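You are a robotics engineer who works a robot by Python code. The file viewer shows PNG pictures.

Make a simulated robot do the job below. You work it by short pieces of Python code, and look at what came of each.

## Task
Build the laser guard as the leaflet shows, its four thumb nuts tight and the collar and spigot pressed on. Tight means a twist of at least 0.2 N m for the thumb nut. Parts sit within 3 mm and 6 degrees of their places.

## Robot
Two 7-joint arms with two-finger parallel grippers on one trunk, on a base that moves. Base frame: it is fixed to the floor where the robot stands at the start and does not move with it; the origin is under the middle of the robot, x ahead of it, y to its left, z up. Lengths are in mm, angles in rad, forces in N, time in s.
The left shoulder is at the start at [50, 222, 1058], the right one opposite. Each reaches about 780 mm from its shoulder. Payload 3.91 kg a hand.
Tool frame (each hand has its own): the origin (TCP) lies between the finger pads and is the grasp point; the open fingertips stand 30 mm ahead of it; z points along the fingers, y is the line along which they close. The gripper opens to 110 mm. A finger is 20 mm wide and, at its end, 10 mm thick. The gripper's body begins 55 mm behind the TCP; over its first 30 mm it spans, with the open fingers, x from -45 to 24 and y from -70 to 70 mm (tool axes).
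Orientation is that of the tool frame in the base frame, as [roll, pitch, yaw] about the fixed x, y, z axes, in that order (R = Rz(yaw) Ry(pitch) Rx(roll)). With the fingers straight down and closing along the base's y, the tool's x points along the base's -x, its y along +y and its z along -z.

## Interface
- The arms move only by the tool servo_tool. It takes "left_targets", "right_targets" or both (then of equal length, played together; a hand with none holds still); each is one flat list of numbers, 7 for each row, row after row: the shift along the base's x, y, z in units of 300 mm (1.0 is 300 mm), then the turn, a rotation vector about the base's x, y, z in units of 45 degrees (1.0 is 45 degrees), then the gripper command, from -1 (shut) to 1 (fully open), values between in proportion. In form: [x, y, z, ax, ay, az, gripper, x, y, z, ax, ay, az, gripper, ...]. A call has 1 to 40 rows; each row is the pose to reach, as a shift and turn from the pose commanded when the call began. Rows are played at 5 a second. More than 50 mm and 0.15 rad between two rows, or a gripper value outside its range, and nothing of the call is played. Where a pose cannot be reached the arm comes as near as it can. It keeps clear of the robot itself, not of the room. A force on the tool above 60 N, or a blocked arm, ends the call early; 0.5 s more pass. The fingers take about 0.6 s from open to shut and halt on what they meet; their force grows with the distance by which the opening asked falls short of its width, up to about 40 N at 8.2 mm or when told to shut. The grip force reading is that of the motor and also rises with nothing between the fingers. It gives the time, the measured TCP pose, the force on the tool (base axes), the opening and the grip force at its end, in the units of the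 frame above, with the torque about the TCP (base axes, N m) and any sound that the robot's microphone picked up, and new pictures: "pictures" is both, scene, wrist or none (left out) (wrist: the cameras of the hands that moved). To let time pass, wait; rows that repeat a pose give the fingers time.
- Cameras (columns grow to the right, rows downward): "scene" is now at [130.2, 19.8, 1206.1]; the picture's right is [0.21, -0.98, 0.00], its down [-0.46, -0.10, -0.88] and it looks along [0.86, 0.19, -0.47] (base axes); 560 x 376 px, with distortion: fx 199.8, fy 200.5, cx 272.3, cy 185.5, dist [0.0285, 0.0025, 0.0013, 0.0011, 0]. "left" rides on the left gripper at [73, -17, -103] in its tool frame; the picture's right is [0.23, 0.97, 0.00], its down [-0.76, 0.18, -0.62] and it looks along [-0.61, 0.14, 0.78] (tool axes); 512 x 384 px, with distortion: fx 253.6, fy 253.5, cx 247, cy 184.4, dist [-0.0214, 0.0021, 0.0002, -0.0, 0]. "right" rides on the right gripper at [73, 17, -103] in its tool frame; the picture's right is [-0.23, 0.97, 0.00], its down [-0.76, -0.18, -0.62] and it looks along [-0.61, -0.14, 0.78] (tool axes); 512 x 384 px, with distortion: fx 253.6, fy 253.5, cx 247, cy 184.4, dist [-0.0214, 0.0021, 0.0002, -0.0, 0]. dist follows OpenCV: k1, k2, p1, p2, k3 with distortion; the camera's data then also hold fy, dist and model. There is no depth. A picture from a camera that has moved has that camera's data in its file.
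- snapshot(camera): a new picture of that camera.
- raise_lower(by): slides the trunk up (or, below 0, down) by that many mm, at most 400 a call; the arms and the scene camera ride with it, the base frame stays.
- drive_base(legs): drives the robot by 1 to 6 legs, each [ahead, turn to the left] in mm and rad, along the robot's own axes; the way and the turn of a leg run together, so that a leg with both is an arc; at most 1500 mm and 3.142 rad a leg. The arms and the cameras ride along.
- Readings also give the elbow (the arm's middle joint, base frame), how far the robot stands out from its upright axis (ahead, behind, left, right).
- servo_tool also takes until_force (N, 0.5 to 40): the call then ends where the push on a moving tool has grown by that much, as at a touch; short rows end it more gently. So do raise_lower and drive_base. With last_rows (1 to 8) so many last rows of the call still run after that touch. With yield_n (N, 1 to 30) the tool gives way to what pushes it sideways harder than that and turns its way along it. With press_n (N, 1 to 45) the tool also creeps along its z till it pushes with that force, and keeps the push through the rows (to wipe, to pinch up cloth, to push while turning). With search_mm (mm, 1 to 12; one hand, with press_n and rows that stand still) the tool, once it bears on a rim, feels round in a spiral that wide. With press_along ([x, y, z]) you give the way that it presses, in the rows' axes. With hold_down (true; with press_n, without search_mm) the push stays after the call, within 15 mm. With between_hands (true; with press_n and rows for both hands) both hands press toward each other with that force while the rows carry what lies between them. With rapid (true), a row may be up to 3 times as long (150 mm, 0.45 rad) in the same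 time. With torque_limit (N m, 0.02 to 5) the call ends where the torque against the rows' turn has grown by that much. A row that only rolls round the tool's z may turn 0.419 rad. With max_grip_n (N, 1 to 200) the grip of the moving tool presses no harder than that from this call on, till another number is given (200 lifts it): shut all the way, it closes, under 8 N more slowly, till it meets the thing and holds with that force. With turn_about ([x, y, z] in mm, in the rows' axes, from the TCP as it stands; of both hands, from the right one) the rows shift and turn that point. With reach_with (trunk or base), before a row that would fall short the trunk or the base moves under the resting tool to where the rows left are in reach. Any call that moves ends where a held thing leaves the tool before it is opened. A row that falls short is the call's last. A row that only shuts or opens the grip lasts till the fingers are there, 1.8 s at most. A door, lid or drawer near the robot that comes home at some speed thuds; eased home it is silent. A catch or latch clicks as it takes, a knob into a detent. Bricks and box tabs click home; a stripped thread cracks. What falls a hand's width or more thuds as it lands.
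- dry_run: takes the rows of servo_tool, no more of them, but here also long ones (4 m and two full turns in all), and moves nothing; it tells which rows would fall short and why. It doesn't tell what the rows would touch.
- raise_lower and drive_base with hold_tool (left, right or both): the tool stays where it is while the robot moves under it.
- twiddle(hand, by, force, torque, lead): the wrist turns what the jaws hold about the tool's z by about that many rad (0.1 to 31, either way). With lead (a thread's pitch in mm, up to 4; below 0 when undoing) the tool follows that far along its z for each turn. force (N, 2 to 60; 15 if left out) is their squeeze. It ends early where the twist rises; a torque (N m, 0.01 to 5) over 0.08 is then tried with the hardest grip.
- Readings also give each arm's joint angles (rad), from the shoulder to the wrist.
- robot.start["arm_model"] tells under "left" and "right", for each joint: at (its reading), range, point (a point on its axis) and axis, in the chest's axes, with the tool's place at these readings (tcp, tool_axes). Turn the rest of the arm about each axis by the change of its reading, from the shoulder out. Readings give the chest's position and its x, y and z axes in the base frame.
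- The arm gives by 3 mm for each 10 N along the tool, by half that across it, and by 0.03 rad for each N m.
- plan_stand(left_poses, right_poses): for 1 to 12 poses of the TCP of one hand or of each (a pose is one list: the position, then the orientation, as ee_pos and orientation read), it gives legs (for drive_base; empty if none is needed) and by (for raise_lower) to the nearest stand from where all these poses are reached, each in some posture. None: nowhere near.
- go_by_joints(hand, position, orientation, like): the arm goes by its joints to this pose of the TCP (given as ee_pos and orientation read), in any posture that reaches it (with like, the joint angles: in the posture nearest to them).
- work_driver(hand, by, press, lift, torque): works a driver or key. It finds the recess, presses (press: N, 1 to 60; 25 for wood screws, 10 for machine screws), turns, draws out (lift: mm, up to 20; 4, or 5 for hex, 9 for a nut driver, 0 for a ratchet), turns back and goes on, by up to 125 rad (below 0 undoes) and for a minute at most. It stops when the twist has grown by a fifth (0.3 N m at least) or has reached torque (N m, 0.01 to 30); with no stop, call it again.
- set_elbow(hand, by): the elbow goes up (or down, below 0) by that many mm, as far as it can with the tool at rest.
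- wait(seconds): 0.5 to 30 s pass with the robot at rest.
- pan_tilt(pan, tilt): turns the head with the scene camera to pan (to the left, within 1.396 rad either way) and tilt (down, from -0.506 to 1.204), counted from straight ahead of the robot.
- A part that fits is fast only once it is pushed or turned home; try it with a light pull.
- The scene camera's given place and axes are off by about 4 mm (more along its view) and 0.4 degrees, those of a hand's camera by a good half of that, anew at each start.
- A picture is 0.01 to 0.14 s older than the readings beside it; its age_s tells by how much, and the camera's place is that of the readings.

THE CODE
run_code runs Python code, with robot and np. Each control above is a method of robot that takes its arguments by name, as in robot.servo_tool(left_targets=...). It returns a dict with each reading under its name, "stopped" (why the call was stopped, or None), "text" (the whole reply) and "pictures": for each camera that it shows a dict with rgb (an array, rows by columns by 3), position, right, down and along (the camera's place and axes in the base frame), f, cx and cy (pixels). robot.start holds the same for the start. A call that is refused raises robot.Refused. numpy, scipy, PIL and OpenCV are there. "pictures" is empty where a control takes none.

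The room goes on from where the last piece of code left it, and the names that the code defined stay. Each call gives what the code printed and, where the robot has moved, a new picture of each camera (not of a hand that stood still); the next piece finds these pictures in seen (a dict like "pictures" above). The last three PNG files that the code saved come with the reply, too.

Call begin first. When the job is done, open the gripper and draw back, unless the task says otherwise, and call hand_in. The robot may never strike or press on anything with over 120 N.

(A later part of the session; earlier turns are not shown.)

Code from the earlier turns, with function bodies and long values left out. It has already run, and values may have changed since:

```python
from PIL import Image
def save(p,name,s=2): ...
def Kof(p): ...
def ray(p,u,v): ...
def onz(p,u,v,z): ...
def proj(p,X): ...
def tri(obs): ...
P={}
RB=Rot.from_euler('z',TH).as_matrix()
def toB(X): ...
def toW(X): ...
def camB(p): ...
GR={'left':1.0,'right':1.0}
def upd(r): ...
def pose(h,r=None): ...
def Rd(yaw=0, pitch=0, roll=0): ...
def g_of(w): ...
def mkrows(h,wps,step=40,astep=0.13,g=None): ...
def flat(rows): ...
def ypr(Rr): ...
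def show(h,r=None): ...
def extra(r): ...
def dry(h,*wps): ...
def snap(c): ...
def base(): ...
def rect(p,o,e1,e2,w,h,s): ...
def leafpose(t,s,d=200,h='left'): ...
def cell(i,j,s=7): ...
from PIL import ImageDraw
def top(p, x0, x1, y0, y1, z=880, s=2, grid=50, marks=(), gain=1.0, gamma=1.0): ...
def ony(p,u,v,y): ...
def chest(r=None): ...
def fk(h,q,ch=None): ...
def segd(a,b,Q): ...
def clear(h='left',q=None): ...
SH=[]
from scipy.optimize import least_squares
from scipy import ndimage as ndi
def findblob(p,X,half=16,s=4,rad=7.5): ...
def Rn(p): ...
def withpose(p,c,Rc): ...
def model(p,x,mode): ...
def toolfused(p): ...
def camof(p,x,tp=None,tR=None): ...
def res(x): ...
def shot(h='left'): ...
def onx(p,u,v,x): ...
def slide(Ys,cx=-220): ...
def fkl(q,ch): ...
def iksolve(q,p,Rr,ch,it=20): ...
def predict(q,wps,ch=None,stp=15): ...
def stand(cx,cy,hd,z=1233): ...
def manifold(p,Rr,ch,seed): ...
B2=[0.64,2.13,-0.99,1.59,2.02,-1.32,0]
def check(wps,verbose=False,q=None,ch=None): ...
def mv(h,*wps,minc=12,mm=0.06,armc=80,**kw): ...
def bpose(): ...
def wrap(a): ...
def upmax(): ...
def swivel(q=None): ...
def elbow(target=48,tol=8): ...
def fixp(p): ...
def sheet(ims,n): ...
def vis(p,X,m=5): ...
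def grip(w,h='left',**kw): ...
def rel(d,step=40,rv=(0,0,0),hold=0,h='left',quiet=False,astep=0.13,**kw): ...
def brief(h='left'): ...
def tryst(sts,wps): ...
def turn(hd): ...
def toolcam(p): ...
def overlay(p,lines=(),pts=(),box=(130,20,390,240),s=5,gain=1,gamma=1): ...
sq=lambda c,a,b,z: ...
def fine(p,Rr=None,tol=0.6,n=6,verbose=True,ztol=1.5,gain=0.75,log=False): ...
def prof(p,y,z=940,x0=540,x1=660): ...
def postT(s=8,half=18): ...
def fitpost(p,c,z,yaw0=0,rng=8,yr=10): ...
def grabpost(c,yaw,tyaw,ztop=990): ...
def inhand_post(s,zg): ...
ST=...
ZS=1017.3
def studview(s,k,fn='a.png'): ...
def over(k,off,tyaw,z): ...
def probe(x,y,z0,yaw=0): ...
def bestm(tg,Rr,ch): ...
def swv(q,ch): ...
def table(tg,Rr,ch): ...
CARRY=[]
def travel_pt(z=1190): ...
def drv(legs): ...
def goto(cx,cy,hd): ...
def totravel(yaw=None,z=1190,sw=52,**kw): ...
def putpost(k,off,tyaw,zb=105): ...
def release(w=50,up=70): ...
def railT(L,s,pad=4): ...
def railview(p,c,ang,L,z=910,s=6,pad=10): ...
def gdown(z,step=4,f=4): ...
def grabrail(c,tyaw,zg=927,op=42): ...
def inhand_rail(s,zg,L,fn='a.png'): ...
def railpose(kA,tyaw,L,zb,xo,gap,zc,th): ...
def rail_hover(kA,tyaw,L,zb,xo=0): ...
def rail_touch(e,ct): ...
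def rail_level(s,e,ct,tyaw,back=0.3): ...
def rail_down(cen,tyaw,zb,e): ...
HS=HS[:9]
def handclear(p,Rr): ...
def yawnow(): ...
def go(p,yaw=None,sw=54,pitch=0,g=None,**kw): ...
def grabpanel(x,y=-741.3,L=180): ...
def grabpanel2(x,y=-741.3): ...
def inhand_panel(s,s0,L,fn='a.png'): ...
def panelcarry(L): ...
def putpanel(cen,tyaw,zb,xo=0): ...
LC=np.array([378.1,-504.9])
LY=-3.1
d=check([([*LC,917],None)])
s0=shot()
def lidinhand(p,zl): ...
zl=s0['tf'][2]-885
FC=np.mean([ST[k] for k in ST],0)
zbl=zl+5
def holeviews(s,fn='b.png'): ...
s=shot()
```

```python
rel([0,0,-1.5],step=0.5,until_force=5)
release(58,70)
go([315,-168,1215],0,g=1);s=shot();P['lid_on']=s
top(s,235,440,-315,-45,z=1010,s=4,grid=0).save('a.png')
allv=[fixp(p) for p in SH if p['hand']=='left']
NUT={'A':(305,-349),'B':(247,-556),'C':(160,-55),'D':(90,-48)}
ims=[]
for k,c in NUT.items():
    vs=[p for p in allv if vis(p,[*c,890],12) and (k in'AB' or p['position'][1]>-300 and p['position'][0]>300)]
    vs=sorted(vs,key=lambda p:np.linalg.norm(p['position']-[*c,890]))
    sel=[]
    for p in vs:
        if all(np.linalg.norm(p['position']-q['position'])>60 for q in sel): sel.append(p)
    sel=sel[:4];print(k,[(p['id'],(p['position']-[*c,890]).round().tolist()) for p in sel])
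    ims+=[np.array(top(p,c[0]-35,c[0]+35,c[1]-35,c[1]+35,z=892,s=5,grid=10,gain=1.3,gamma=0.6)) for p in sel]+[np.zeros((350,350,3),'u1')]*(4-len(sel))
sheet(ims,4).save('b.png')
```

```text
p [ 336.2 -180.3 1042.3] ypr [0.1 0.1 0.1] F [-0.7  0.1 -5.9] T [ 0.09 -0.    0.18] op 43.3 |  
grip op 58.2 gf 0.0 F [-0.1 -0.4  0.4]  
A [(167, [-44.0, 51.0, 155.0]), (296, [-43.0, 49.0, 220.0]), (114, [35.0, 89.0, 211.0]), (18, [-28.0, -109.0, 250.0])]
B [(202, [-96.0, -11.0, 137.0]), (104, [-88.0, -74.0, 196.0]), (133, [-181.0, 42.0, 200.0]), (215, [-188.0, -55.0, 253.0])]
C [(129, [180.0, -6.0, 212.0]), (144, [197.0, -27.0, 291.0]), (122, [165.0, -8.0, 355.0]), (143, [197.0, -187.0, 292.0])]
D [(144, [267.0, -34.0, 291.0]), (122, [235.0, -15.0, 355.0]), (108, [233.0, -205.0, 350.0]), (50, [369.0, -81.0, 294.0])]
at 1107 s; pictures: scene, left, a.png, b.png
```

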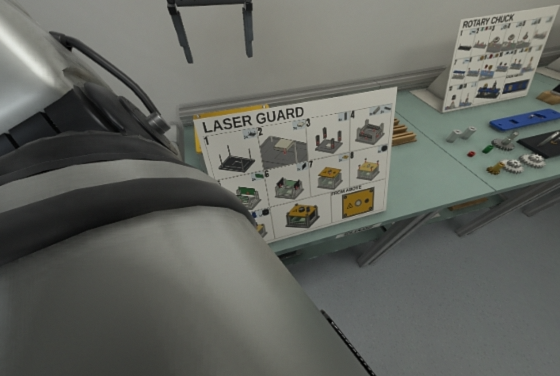

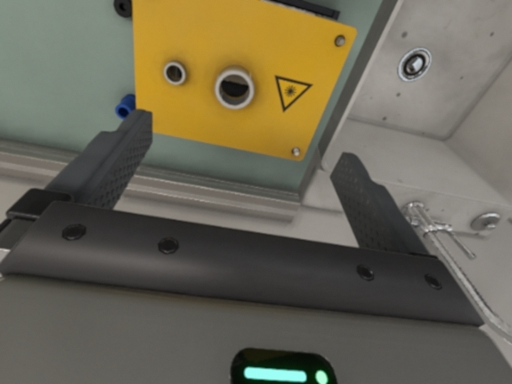

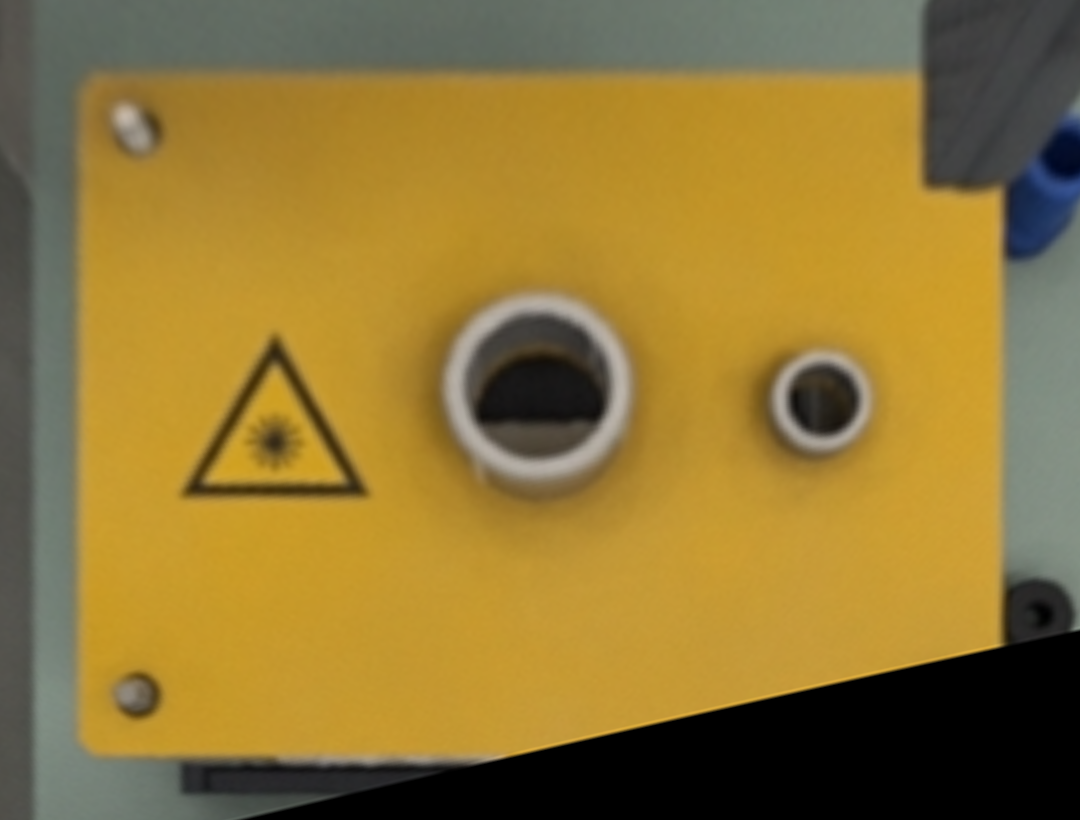

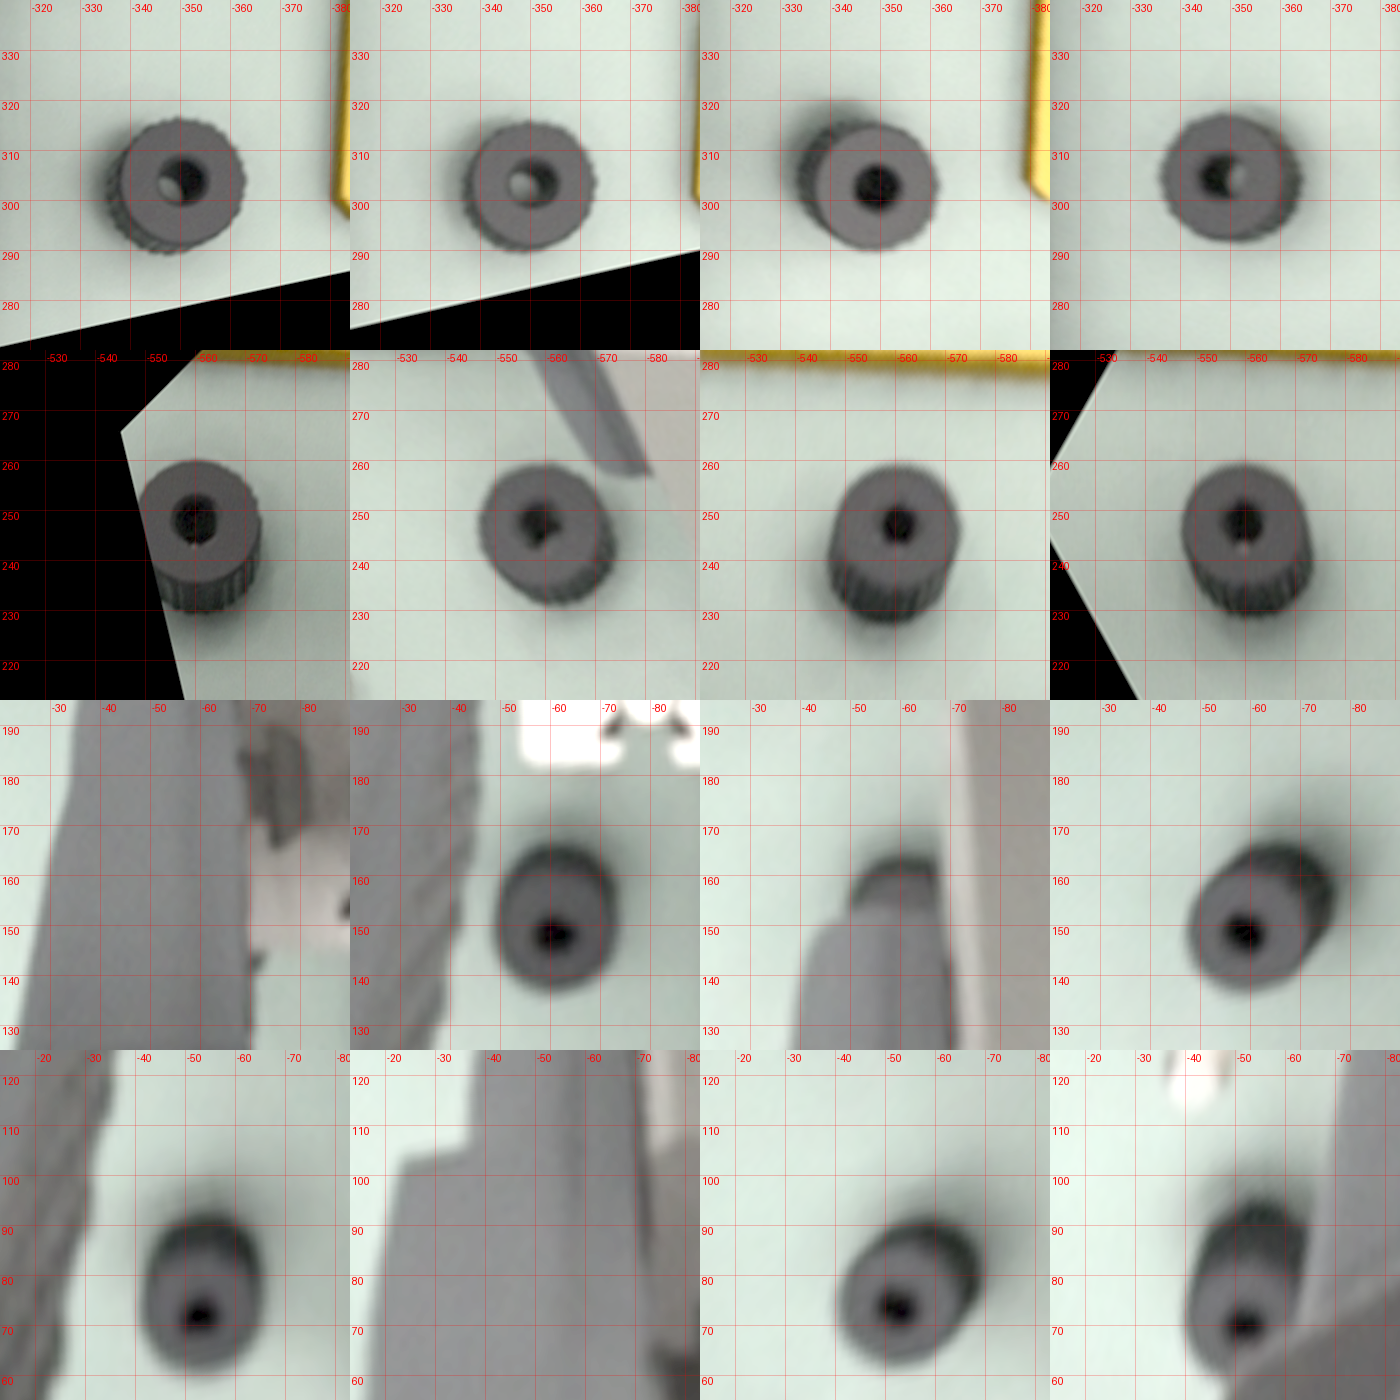

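```python
NUT={'A':np.array([303.3,-349.5]),'B':np.array([246.7,-559.7]),'C':np.array([149.5,-61.]),'D':np.array([74.,-53.])}
FR_=np.array([[x,y,z] for x in np.linspace(251,422,18) for y in np.linspace(-295,-65,24) for z in (930,970,1010,1022) if z>1000 or x in(251,422) or y in(-295,-65)])
def boxpts():
    Pn=[]
    for z in(-55,-70,-85):
        Pn+=[(x,y,z) for x in(-45,-10,24) for y in np.linspace(-70,70,9)]
    return np.array(Pn,float)
def frameclear(p,Rr):
    return min(np.linalg.norm(FR_-(p+Rr@np.array(c)),axis=1).min()-r_ for c,r_ in HS)
def nutpose(c,yaw,pitch,zt=885.0):
    Rr=Rd(yaw,pitch); return np.r_[c,zt]-Rr@[0,0,30],Rr
for k,opts in dict(A=[(90,0),(90,20),(-90,-25),(-90,-35),(-180,0)],B=[(90,0),(-90,0),(-180,0),(-135,0)],C=[(-90,0),(-90,20),(-90,30),(-100,30)],D=[(-90,0),(-90,20),(-90,30),(-70,20)]).items():
    for yw,pt in opts:
        p,Rr=nutpose(NUT[k],yw,pt); print(k,yw,pt,round(handclear(p,Rr)),round(frameclear(p,Rr)))
```

```text
A 90 0 73 -3
A 90 20 66 42
A -90 -25 50 14
A -90 -35 41 39
A -180 0 81 -23
B 90 0 43 207
B -90 0 43 160
B -180 0 43 183
B -135 0 43 168
C -90 0 -18 21
C -90 20 28 27
C -90 30 44 35
C -100 30 54 24
D -90 0 -8 95
D -90 20 35 100
D -90 30 37 105
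D -70 20 15 114
at 1107 s; pictures: none, as the robot has not moved
```

```python
def table2(p,Rr,ch):
    ms=[(swv(m[2],ch),m[0],m[1],m[2]) for m in manifold(p,Rr,ch,B2) if m[2][1]>np.pi/2]
    out=[]
    for sw in(30,45,60,75):
        if not ms: break
        m=min(ms,key=lambda m:abs(m[0]-sw)); out.append('%d:%.2f/%d/q7 %.1f'%(m[0],m[1],m[2],m[3][6]))
    print('  ',' '.join(out))
for st in[(-255,-88,-75),(-255,-130,-85)]:
    for yw,pt in[(75,20),(90,20),(-90,-33)]:
        p,Rr=nutpose(NUT['A'],yw,pt);print(st,yw,pt,round(handclear(p,Rr)),round(frameclear(p,Rr)));table2(p,Rr,stand(*st,1241));table2(p+[0,0,150],Rr,stand(*st,1241))
```

```text
(-255, -88, -75) 75 20 70 30
   
   27:0.09/147/q7 2.6 45:0.29/147/q7 2.8 59:0.26/145/q7 2.8 75:-0.01/117/q7 2.9
(-255, -88, -75) 90 20 66 42
   
   29:0.13/162/q7 2.8 45:0.29/162/q7 2.9 59:0.22/142/q7 3.0 75:-0.04/115/q7 3.1
(-255, -88, -75) -90 -33 43 34
   
   
(-255, -130, -85) 75 20 70 30
   
   30:0.25/147/q7 2.7 46:0.44/147/q7 2.8 61:0.48/147/q7 2.9 73:0.31/125/q7 2.9
(-255, -130, -85) 90 20 66 42
   
   30:0.27/162/q7 2.8 44:0.44/162/q7 2.9 59:0.48/151/q7 3.0 73:0.30/125/q7 3.1
(-255, -130, -85) -90 -33 43 34
at 1107 s; pictures: none, as the robot has not moved
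```

```python
GR['left']=g_of(40)
totravel(0)
goto(-255,-135,-85)
go([330,-400,1100],40,sw=50)
go([310,-400,1080],78,sw=48)
p,Rr=nutpose(NUT['A'],78,18)
ax=Rr@[0,0,1]
print(p,[round(frameclear(p-ax*t,Rr)) for t in(0,30,60,100,150)])
print(check([(p-ax*150,Rr),(p,Rr)]))
```

```text
elbow 60 -> 51 [-0.05  2.19 -0.35  1.27  2.28 -1.43  0.74]
base [-249.4 -131.8    0. ] -84.87 chest z 1242.7 [-485.0, -2.0] [389.0, 293.0, 657.0, 527.0]
[ 301.37255263 -358.56792695  913.53169549] [29, 37, 48, 74, 114]
{'margin': 0.11, 'joint': 7, 'err': np.float64(0.0), 'up': 144, 'fore': 107, 'q': [-0.77, 2.02, -0.15, 1.62, 1.93, -0.94, 2.89], 'elb': [248.0, -240.0, 1320.0]}
at 1118 s; pictures: scene, right, left
```

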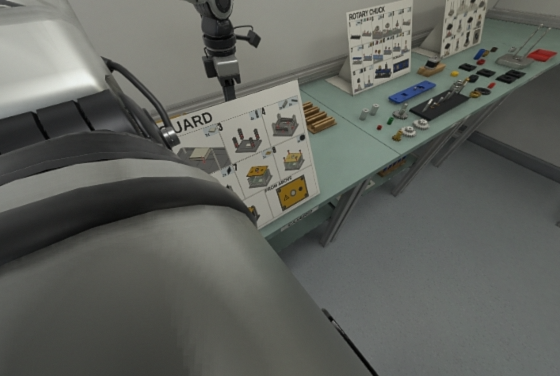

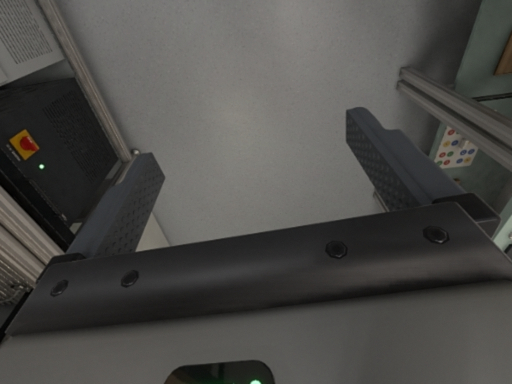

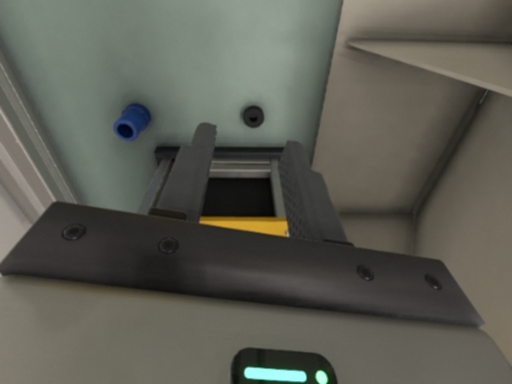

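```python
def fitdisc(p,c,z,R,sign=1,span=85,rng=5,freeR=False,ch=None):
    # dark disc (sign=1) on a lighter ground; uses the edge away from the camera
    c=np.array(c[:2],float); Rr_=R
    for it in range(3):
        H=R+rng+4; s_=8; im=rect(p,[c[0]-H,c[1]-H,z],[1,0,0],[0,1,0],2*H,2*H,s_).astype(float); im=im.mean(2) if ch is None else im@np.array(ch)
        im=ndi.gaussian_filter(im,2.5)
        d=c-p['position'][:2]; a0=np.arctan2(d[1],d[0]); pts=[]
        for a in a0+np.radians(np.linspace(-span,span,45)):
            rr=np.arange(R-rng,R+rng,0.1) if it==0 else np.arange(Rr_-1.8,Rr_+1.8,0.1)
            v=ndi.map_coordinates(im,[(H+rr*np.sin(a))*s_-.5,(H+rr*np.cos(a))*s_-.5],order=1); g_=np.gradient(v)*sign
            r0=rr[g_.argmax()]; pts.append(c+r0*np.array([np.cos(a),np.sin(a)]))
        pts=np.array(pts)
        so=least_squares(lambda x:np.linalg.norm(pts-x[:2],axis=1)-(x[2] if freeR else R),np.r_[c,R],loss='cauchy',f_scale=0.25); c=so.x[:2]; Rr_=so.x[2] if freeR else R
    return c,round(float(Rr_),2),round(float(np.median(np.abs(so.fun))),2)
def nutview(p,c,z,R=12.5,s=12):
    x,y=round(c[0]),round(c[1]); H=int(R+10)
    im=top(p,x-H,x+H,y-H,y+H,z=z,s=s,grid=5,gain=1.3,gamma=0.6,marks=[c]); d=ImageDraw.Draw(im); u,v=(y+H-c[1])*s,(x+H-c[0])*s
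    d.ellipse([u-R*s,v-R*s,u+R*s,v+R*s],outline='cyan'); return im
s1=shot()
mv('left',(p-ax*150,Rr),quiet=True);elbow(42,5)
mv('left',(p-ax*35,Rr),quiet=True,step=20,hold=1)
s=shot()
for z in(890,892,894): print(z,fitdisc(s1,NUT['A'],z,12.5),fitdisc(s,NUT['A'],z,12.5),fitdisc(s,NUT['A'],z,12.5,freeR=True,span=110))
c=fitdisc(s,NUT['A'],892,12.5)[0];nutview(s,c,892).save('a.png')
```

```text
890 (array([ 303.15012128, -347.93255594]), 12.5, 0.17) (array([ 302.86423159, -344.78385252]), 12.5, 0.1) (array([ 302.72317237, -345.45176312]), 13.05, 0.1)
892 (array([ 303.16781896, -348.94489462]), 12.5, 0.18) (array([ 302.69497029, -346.9187922 ]), 12.5, 0.1) (array([ 302.59847342, -347.35755779]), 12.84, 0.12)
894 (array([ 303.24147856, -349.94888125]), 12.5, 0.1) (array([ 302.50228488, -349.06370514]), 12.5, 0.1) (array([ 302.46134521, -349.27165795]), 12.66, 0.09)
at 1122 s; pictures: scene, left, a.png
```

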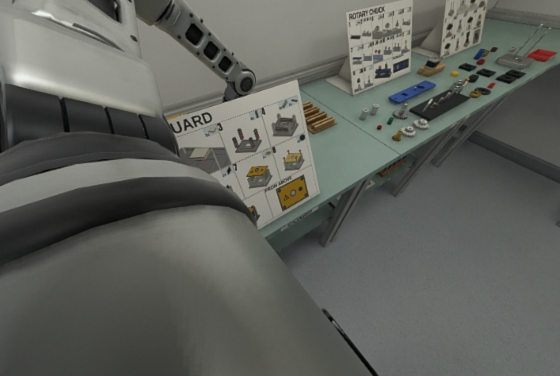

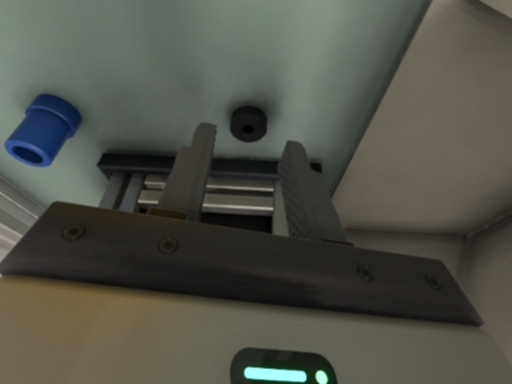

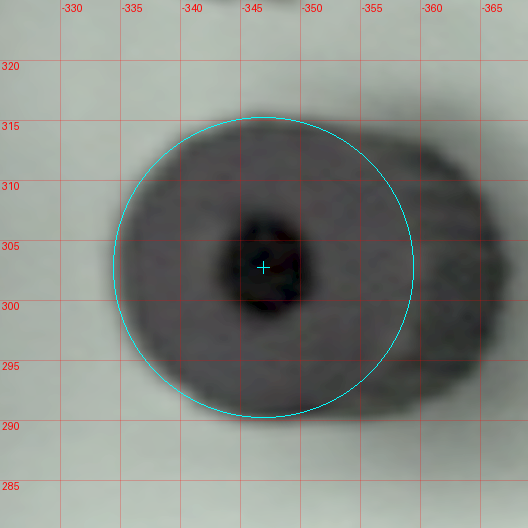

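```python
def nutpose(c,yaw,pitch,z0=880.):
    Rr=Rd(yaw,pitch); return np.r_[c,z0+10]-Rr@[0,0,24.5],Rr   # head centre 24.5 mm ahead of the TCP
NUT['A']=np.array([302.9,-349.4])
p,Rr=nutpose(NUT['A'],78,18)
s=fine(p-ax*18,Rr,tol=0.8,n=4)
r=rel(p-s['tf'],step=2,until_force=4); assert not r['stopped']
grip(0,max_grip_n=20)
s0=shot();print(s0['tf'],ypr(s0['Rf']))
nut_t=s0['Rf'].T@(np.r_[NUT['A'],880]-s0['tf']);print(nut_t)
rel([0,0,6],hold=1,quiet=True)
mv('left',(p-ax*170+[0,0,6],None),step=25,quiet=True);elbow(48,5)
s=shot();overlay(s,[],box=(190,90,320,220),s=6,gain=1.4,gamma=0.6).save('a.png')
```

```text
fine [ 298.6 -362.7  930.2] [78.3  17.88  0.12] after 4
 p [ 300.9 -355.7  914.6] ypr [78.2 17.9  0.1] F [ 0.   0.  -0.1] T [-0.02 -0.01  0.04] op 39.9 |  
grip op 24.7 gf 17.8 F [-0.3 -0.9  0.2]  
[ 300.36616569 -356.71033673  913.58254746] [78.1882346  17.89781124  0.12143067]
[ 3.01777058 -1.05650237 34.31363718]
elbow 41 -> 47 [-0.32  2.15 -0.16  1.63  2.06 -1.38  2.84]
at 1132 s; pictures: scene, left, a.png
```

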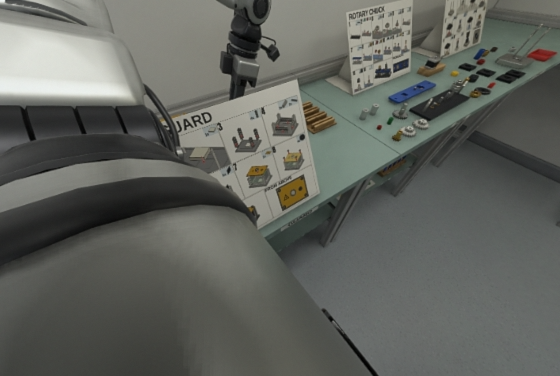

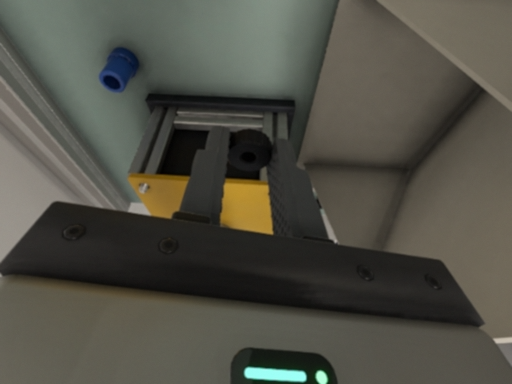

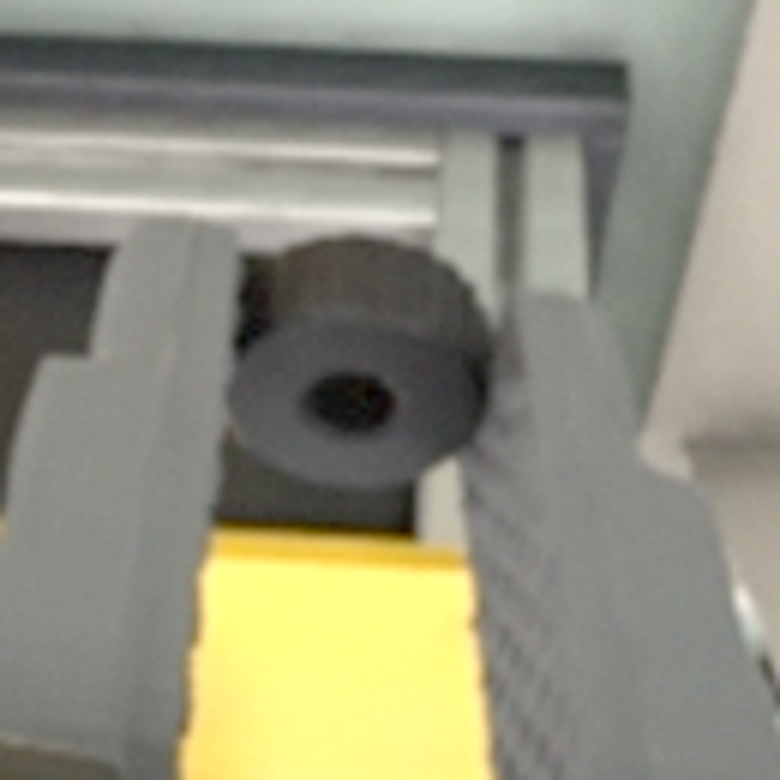

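```python
nut_t[1]=0
go([360,-300,1100],0,pitch=17.9,sw=50)
def setnut(c,yaw,pitch,nut_t,z0=1010):
    Rr=Rd(yaw,pitch); p=np.r_[c,z0]-Rr@nut_t
    mv('left',(p+[0,0,30],Rr),quiet=True,step=25)
    s=fine(p+[0,0,6],Rr,tol=1.2,n=3)
    r=rel([0,0,-12],step=0.6,until_force=2.5)
    s=shot();b=s['tf']+s['Rf']@nut_t;print('nut foot',b.round(1))
    return b
b=setnut((385,-225),0,17.9,nut_t)
```

```text
fine [ 378.4 -224.8 1050.4] [ 0.05 17.89 -0.32] after 2
 p [ 379.1 -225.5 1043.8] ypr [-0.2 18.  -0.3] F [-0.5  0.2  0.2] T [0.04 0.03 0.  ] op 24.7 | stopped in row 14 (left hand): the force on the tool changed by as much as was asked; the commanded pose now lies on the row's line, as far along as the tool got 
nut foot [ 386.1 -225.1 1010.4]
at 1141 s; pictures: scene, left
```

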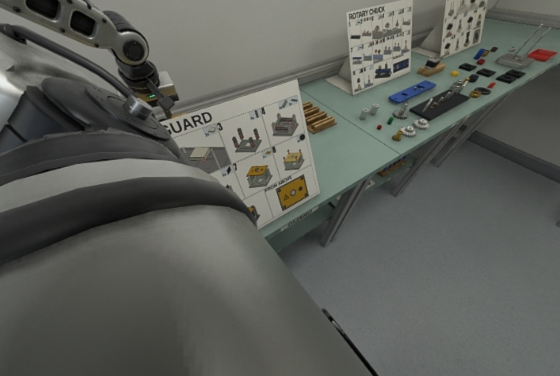

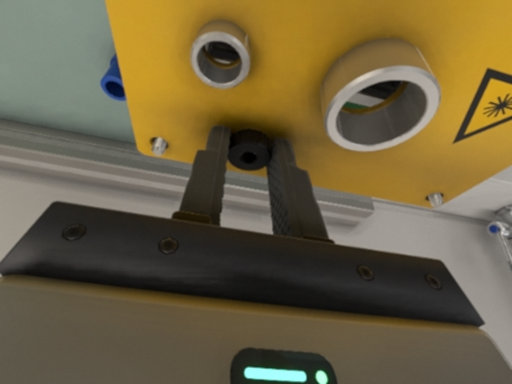

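```python
rel([0,0,-0.7],hold=1,quiet=True)
grip(40)
rel([0,0,60],step=15,quiet=True)
go([385,-225,1130],0)
turn(-74)
go([386,-225,1085],0);rel([0,0,0],hold=1,quiet=True);a=shot()
go([386,-225,1085],-90);rel([0,0,0],hold=1,quiet=True);b_=shot()
go([386,-225,1085],-178);rel([0,0,0],hold=1,quiet=True);c_=shot()
for z in(1022,1024,1026): print(z,[fitdisc(p,(386,-225),z,12.5,ch=[.6,.4,0]) for p in(a,b_,c_)])
sheet([nutview(p,(386,-225),1024,s=10) for p in(a,b_,c_)],3).save('a.png')
```

```text
grip op 40.0 gf 0.1 F [-0.9  0.3  0.8]  
base [-250.2 -129.6    0. ] -74.5 chest z 1241.0 [-484.0, -1.0] [383.0, 293.0, 676.0, 528.0]
1022 [(array([ 388.19650716, -225.7122067 ]), 12.5, 0.1), (array([ 387.78962316, -228.05989951]), 12.5, 0.1), (array([ 384.95433553, -227.3425292 ]), 12.5, 0.2)]
1024 [(array([ 387.09309695, -225.91470795]), 12.5, 0.09), (array([ 387.53312612, -226.92167923]), 12.5, 0.1), (array([ 386.0199194, -227.0161954]), 12.5, 0.11)]
1026 [(array([ 386.00523891, -226.10384481]), 12.5, 0.1), (array([ 387.27339626, -225.81542981]), 12.5, 0.1), (array([ 387.09183835, -226.69825383]), 12.5, 0.1)]
at 1158 s; pictures: scene, right, left, a.png
```

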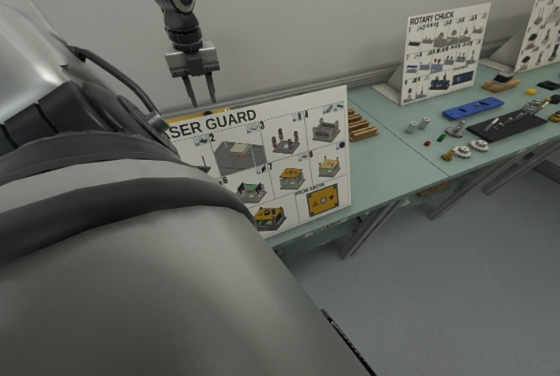

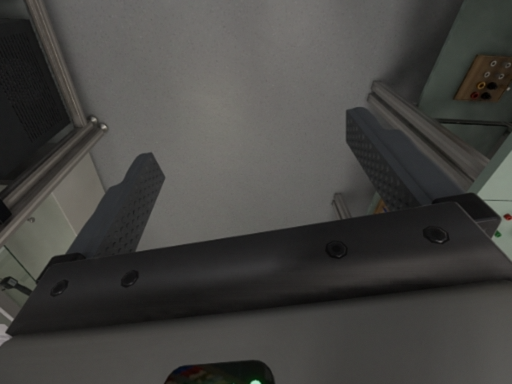

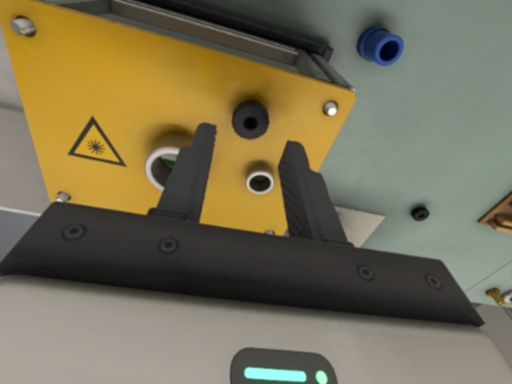

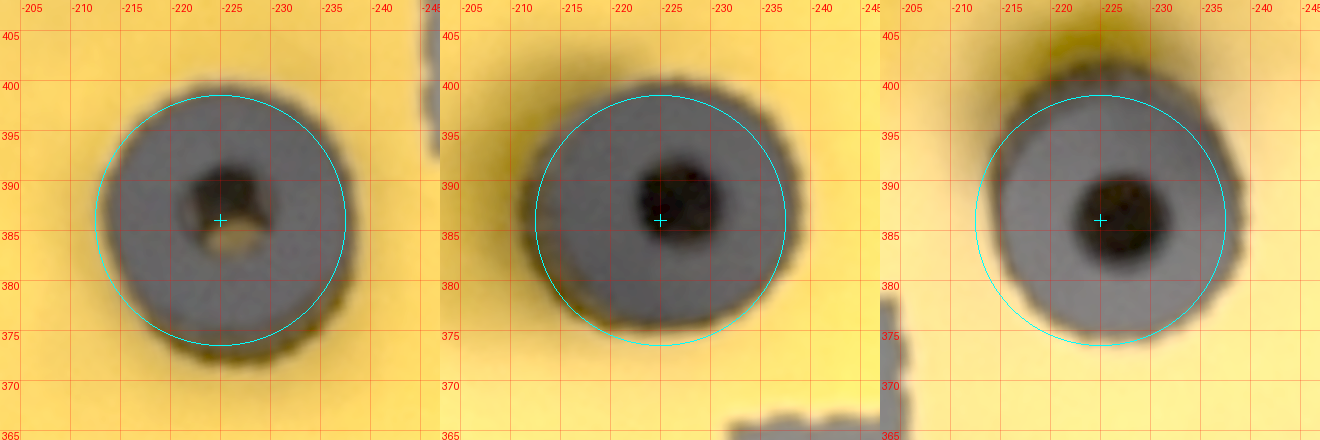

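```python
NH=15.0
def nutrel(s,guess,ztop):
    c,_,q=fitdisc(s,guess,ztop,12.5,ch=[.6,.4,0],span=60); return c,q
def grabnut(c,yaw,z0,sw=54):
    c=np.array(c,float)
    go([c[0],c[1],z0+80],yaw,g=g_of(40),sw=sw)
    s=fine([c[0],c[1],z0+58],Rd(yaw),tol=1.0,n=3,verbose=False)
    c,q=nutrel(s,c,z0+NH);print('nut',c.round(1),q)
    r=rel(np.r_[c-s['tf'][:2],z0+33.5-s['tf'][2]],step=3,until_force=4,quiet=True); assert not r['stopped']
    for i in range(5):
        s=shot(); c2,q=nutrel(s,c,z0+NH); e=np.r_[c2-s['tf'][:2],z0+33.5-s['tf'][2]]
        if np.abs(e[:2]).max()<0.5 and abs(e[2])<1: break
        rel(e*0.7,hold=2,quiet=True)
    print('e',e.round(2),q,i)
    grip(0,max_grip_n=25)
    s0=shot(); zf=s0['tf'][2]-z0
    rel([0,0,25],step=8,hold=1,quiet=True)
    s=shot(); tc=toolcam(s); n,_,q=fitdisc(tc,(0,0),zf-NH,12.5,span=50,rng=3,ch=[.6,.4,0]); print('in hand',n.round(2),q,'foot z',round(zf,1),ypr(s0['Rf']).round(2))
    circ=[[n[0]+R*np.cos(a),n[1]+R*np.sin(a),zf-NH] for R in(12.5,) for a in np.linspace(0,2*np.pi,40)]; circ2=[[n[0]+4.2*np.cos(a),n[1]+4.2*np.sin(a),zf-NH] for a in np.linspace(0,2*np.pi,30)]
    overlay(tc,[circ,circ2],box=(210,110,290,190),s=10,gain=1.4,gamma=0.6).save('a.png')
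    return np.r_[n,zf]
nf=grabnut((386.8,-226.4),80,1010)
show('left')
```

```text
nut [ 386.4 -226. ] 0.08
e [-0.37  0.44  0.61] 0.1 4
grip op 24.6 gf 23.4 F [ 0.3 -0.2 -0.3]  
in hand [-0.41 -0.22] 0.1 foot z 32.7 [79.73  0.08  0.11]
left p [ 385.9 -225.8 1068.8] ypr [79.7  0.1  0.1] F [-1.1  0.1  0.2] T [-0.06  0.01  0.  ] op 24.6 gf 23.6 elb [ 222.  -22. 1377.] q [ 0.29  2.1  -0.82  1.65  2.1  -1.12  2.34] stop None
at 1179 s; pictures: scene, left, a.png
```

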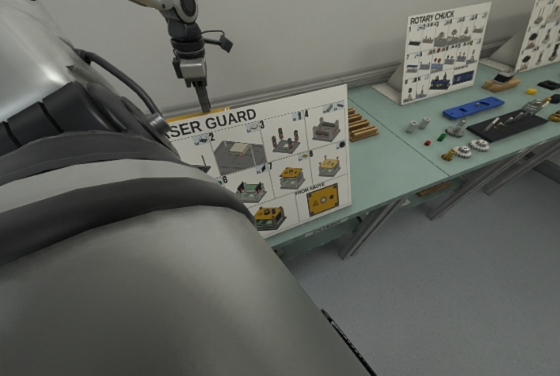

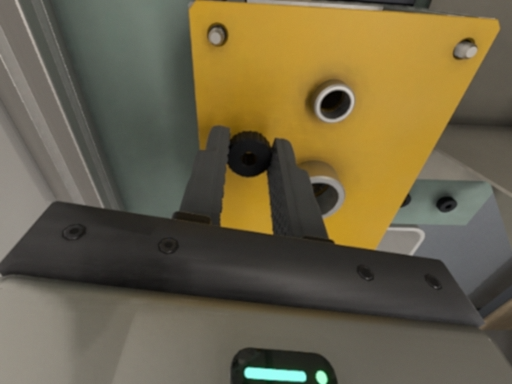

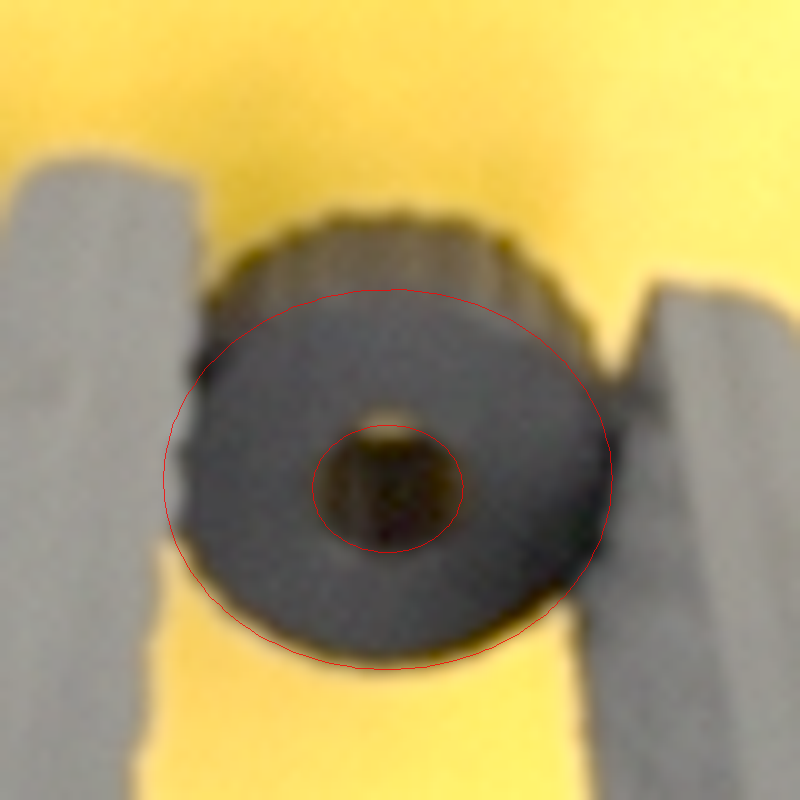

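```python
def nut_on(k,nf,yaw,sw=54):
    Rr=Rd(yaw); tp=np.r_[ST[k],ZS+4]-Rr@nf
    go(tp+[0,0,14],yaw,sw=sw)
    s=fine(tp+[0,0,14],Rr,tol=1,n=2,verbose=False); im=studview(s,k,None)
    s=fine(tp,Rr,tol=0.45,n=8,gain=0.65)
    r=rel([0,0,-12],step=0.6,until_force=3)
    s=shot();print('foot',(s['tf']+s['Rf']@nf).round(2)); return s,im
nf[0]=-0.2
s,im=nut_on('BR',nf,80);im.save('b.png')
overlay(s,[],box=(210,110,290,190),s=10,gain=1.4,gamma=0.6).save('a.png')
```

```text
fine [ 406.5 -279.9 1054. ] [7.992e+01 1.000e-02 7.000e-02] after 6
 p [ 407.9 -280.2 1047.7] ypr [79.8  0.1  0.1] F [-0.3  0.1 -0.4] T [ 0.04 -0.    0.02] op 24.6 | stopped in row 14 (left hand): the force on the tool changed by as much as was asked; the commanded pose now lies on the row's line, as far along as the tool got 
foot [ 406.79 -280.18 1014.82]
at 1188 s; pictures: scene, left, b.png, a.png
```

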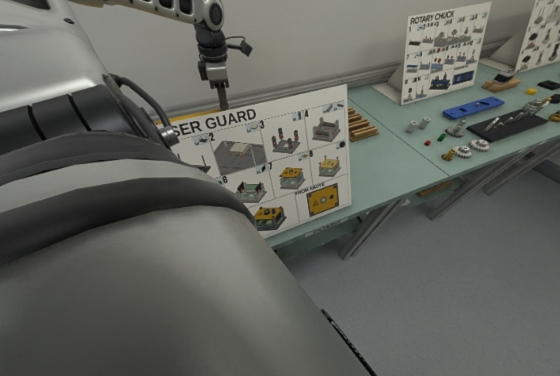

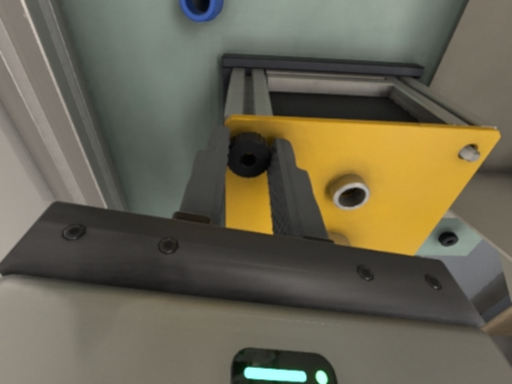

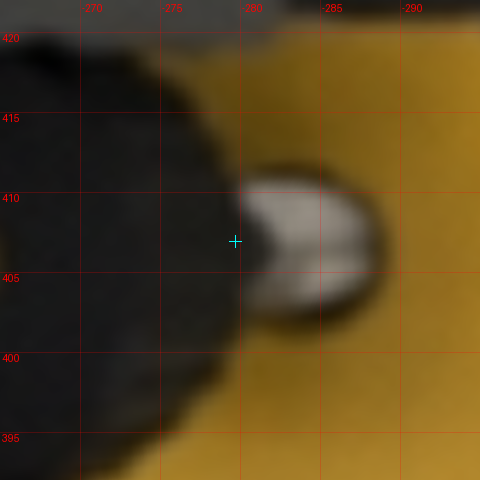

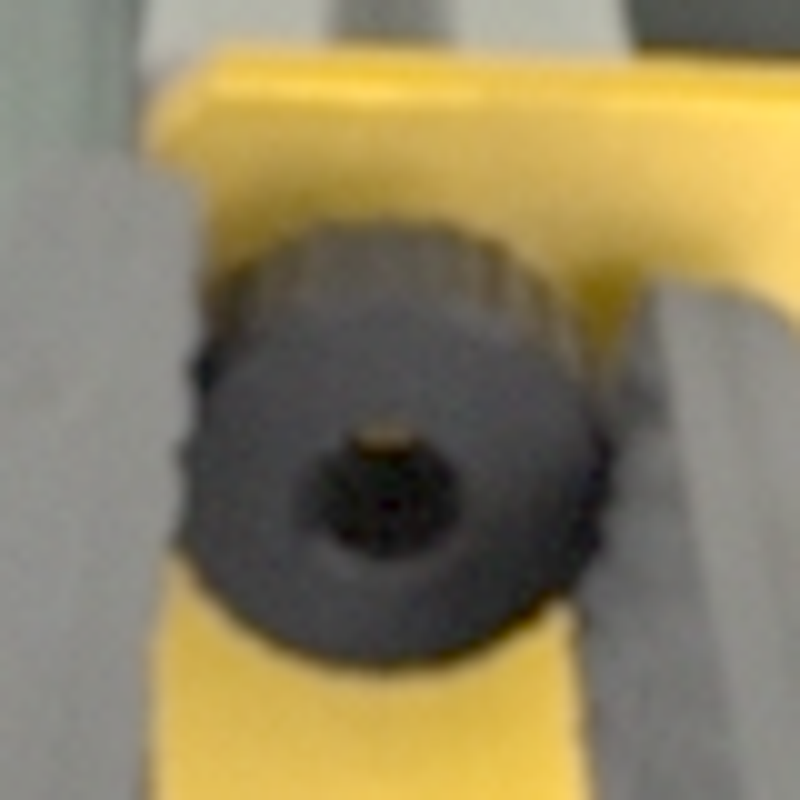

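```python
def turnz(deg,step=0.14,drop=0.0,**kw):
    # clockwise seen from above for deg>0
    p,Rr=pose('left'); y0=yawnow(); n=int(np.ceil(abs(np.radians(deg))/step)); assert n<=39
    wps=[(p,Rd(y0-deg*i/6)) for i in range(1,7)]
    d=check(wps); hc=min(handclear(*w) for w in wps); assert d['margin']>0.05 and min(d['up'],d['fore'])>80 and hc>12,(d,hc)
    rows=[[0,0,-drop*i/n/300,0,0,-np.radians(deg)*i/n/(np.pi/4),GR['left']] for i in range(1,n+1)]
    # rotation vectors beyond pi are wrapped
    for r_ in rows:
        if abs(r_[5])>4: r_[5]-=8*np.sign(r_[5])
    r=upd(robot.servo_tool(left_targets=flat(rows),**kw)); brief(); return r
r=turnz(240,press_n=4,torque_limit=0.2)
s=shot();print('foot',(s['tf']+s['Rf']@nf).round(2));show('left')
overlay(s,[],box=(210,110,290,190),s=10,gain=1.4,gamma=0.6).save('a.png')
```

```text
p [ 407.9 -279.5 1047.9] ypr [-1.596e+02 -3.000e-01 -1.000e-01] F [-0.3  1.4  4.1] T [0.03 0.07 0.02] op 24.6 |  
foot [ 407.58 -279.72 1014.44]
left p [ 407.9 -279.5 1047.9] ypr [-1.596e+02 -3.000e-01 -1.000e-01] F [-0.3  1.4  4.1] T [0.03 0.07 0.02] op 24.6 gf 23.4 elb [ 257.  -38. 1290.] q [ 0.39  1.75 -0.61  1.47  1.76 -1.38 -1.7 ] stop None
at 1195 s; pictures: scene, left, a.png
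```

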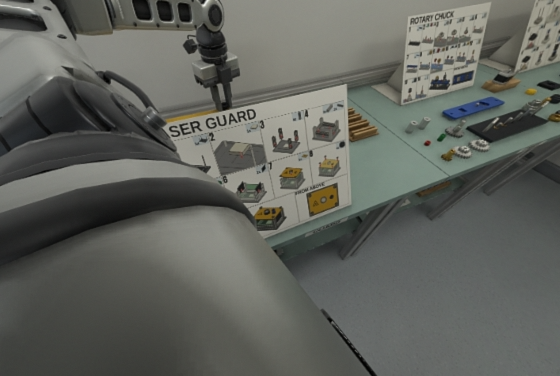

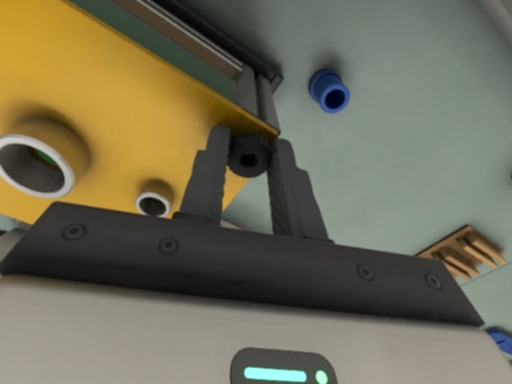

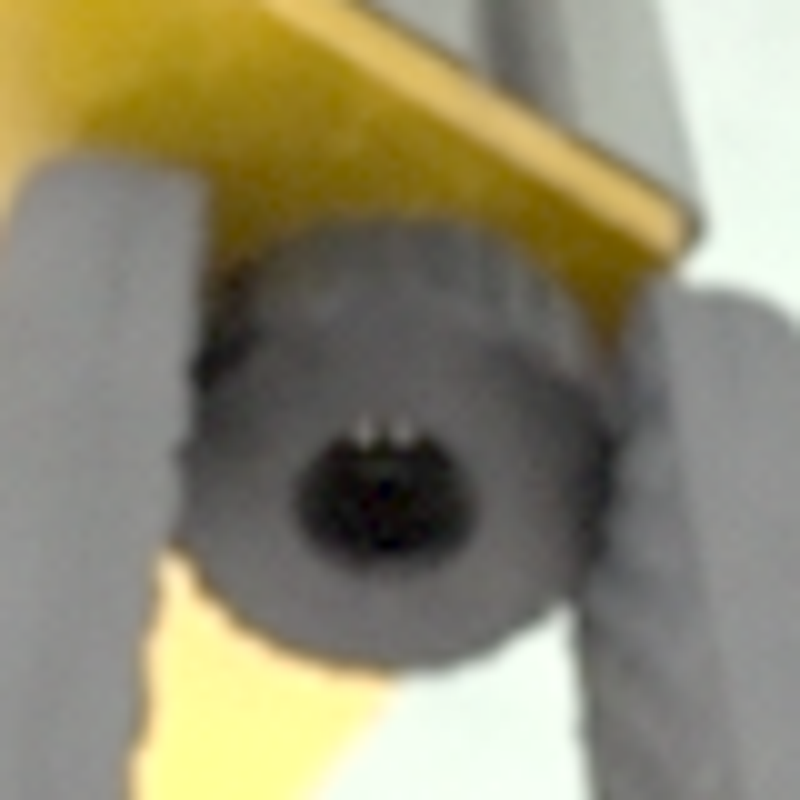

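```python
import inspect
def FT(t=0.6):
    r=upd(robot.wait(seconds=t)); return (np.array(r['left_ft_force'])@RB).round(2),(np.array(r['left_ft_torque'])@RB).round(3),pose('left')[0].round(1)
print(FT())
for i in range(3):
    r=rel([0,0,1.0],step=0.5,hold=2,quiet=True); print(FT(),r['stopped'])
    if FT()[0][2]<-2.5: break
s=shot(); print('foot',(s['tf']+s['Rf']@nf).round(2))
Image.fromarray(s['rgb']).crop((150,60,350,220)).resize((1000,800),Image.BICUBIC).save('a.png')
```

```text
(array([0.55, 1.72, 4.  ]), array([ 0.046, -0.022,  0.03 ]), array([ 407.9, -279.5, 1047.9]))
(array([0.39, 1.34, 2.2 ]), array([ 0.058, -0.006,  0.   ]), array([ 407.9, -279.5, 1047.9])) None
(array([1.71, 1.59, 2.3 ]), array([ 0.132,  0.025, -0.02 ]), array([ 407.9, -279.5, 1047.8])) None
(array([2.11, 1.79, 0.8 ]), array([ 0.07, -0.04, -0.03]), array([ 407.9, -279.5, 1047.8])) None
foot [ 408.4  -279.78 1014.5 ]
at 1202 s; pictures: scene, a.png
```

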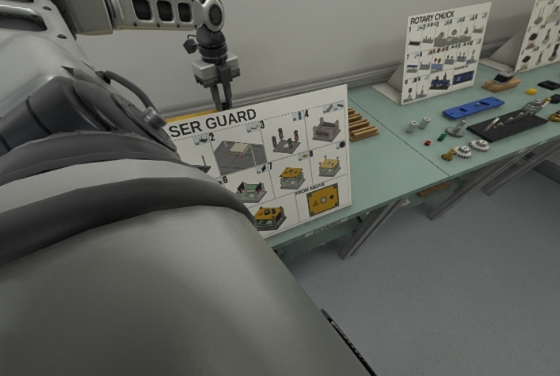

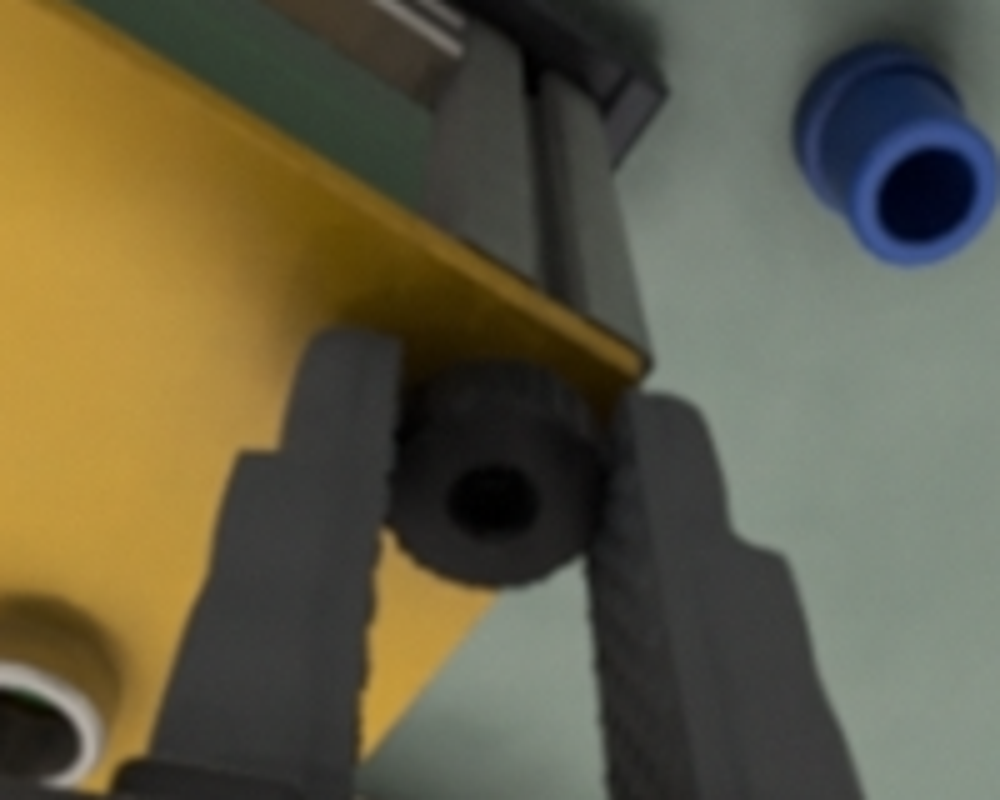

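```python
for i in range(3):
    r=rel([0,0,1.0],step=0.5,hold=2,quiet=True); f=FT(); print(f,r['stopped'])
    if f[0][2]<-2.5 or f[2][2]>1049: break
s=shot(); print('foot',(s['tf']+s['Rf']@nf).round(2))
```

```text
(array([ 1.61,  1.79, -0.6 ]), array([ 0.042, -0.044, -0.04 ]), array([ 407.9, -279.5, 1047.8])) None
(array([ 0.29,  2.04, -2.8 ]), array([ 0.016, -0.062, -0.03 ]), array([ 407.9, -279.5, 1047.8])) None
foot [ 408.34 -279.77 1014.53]
at 1205 s; pictures: scene
```

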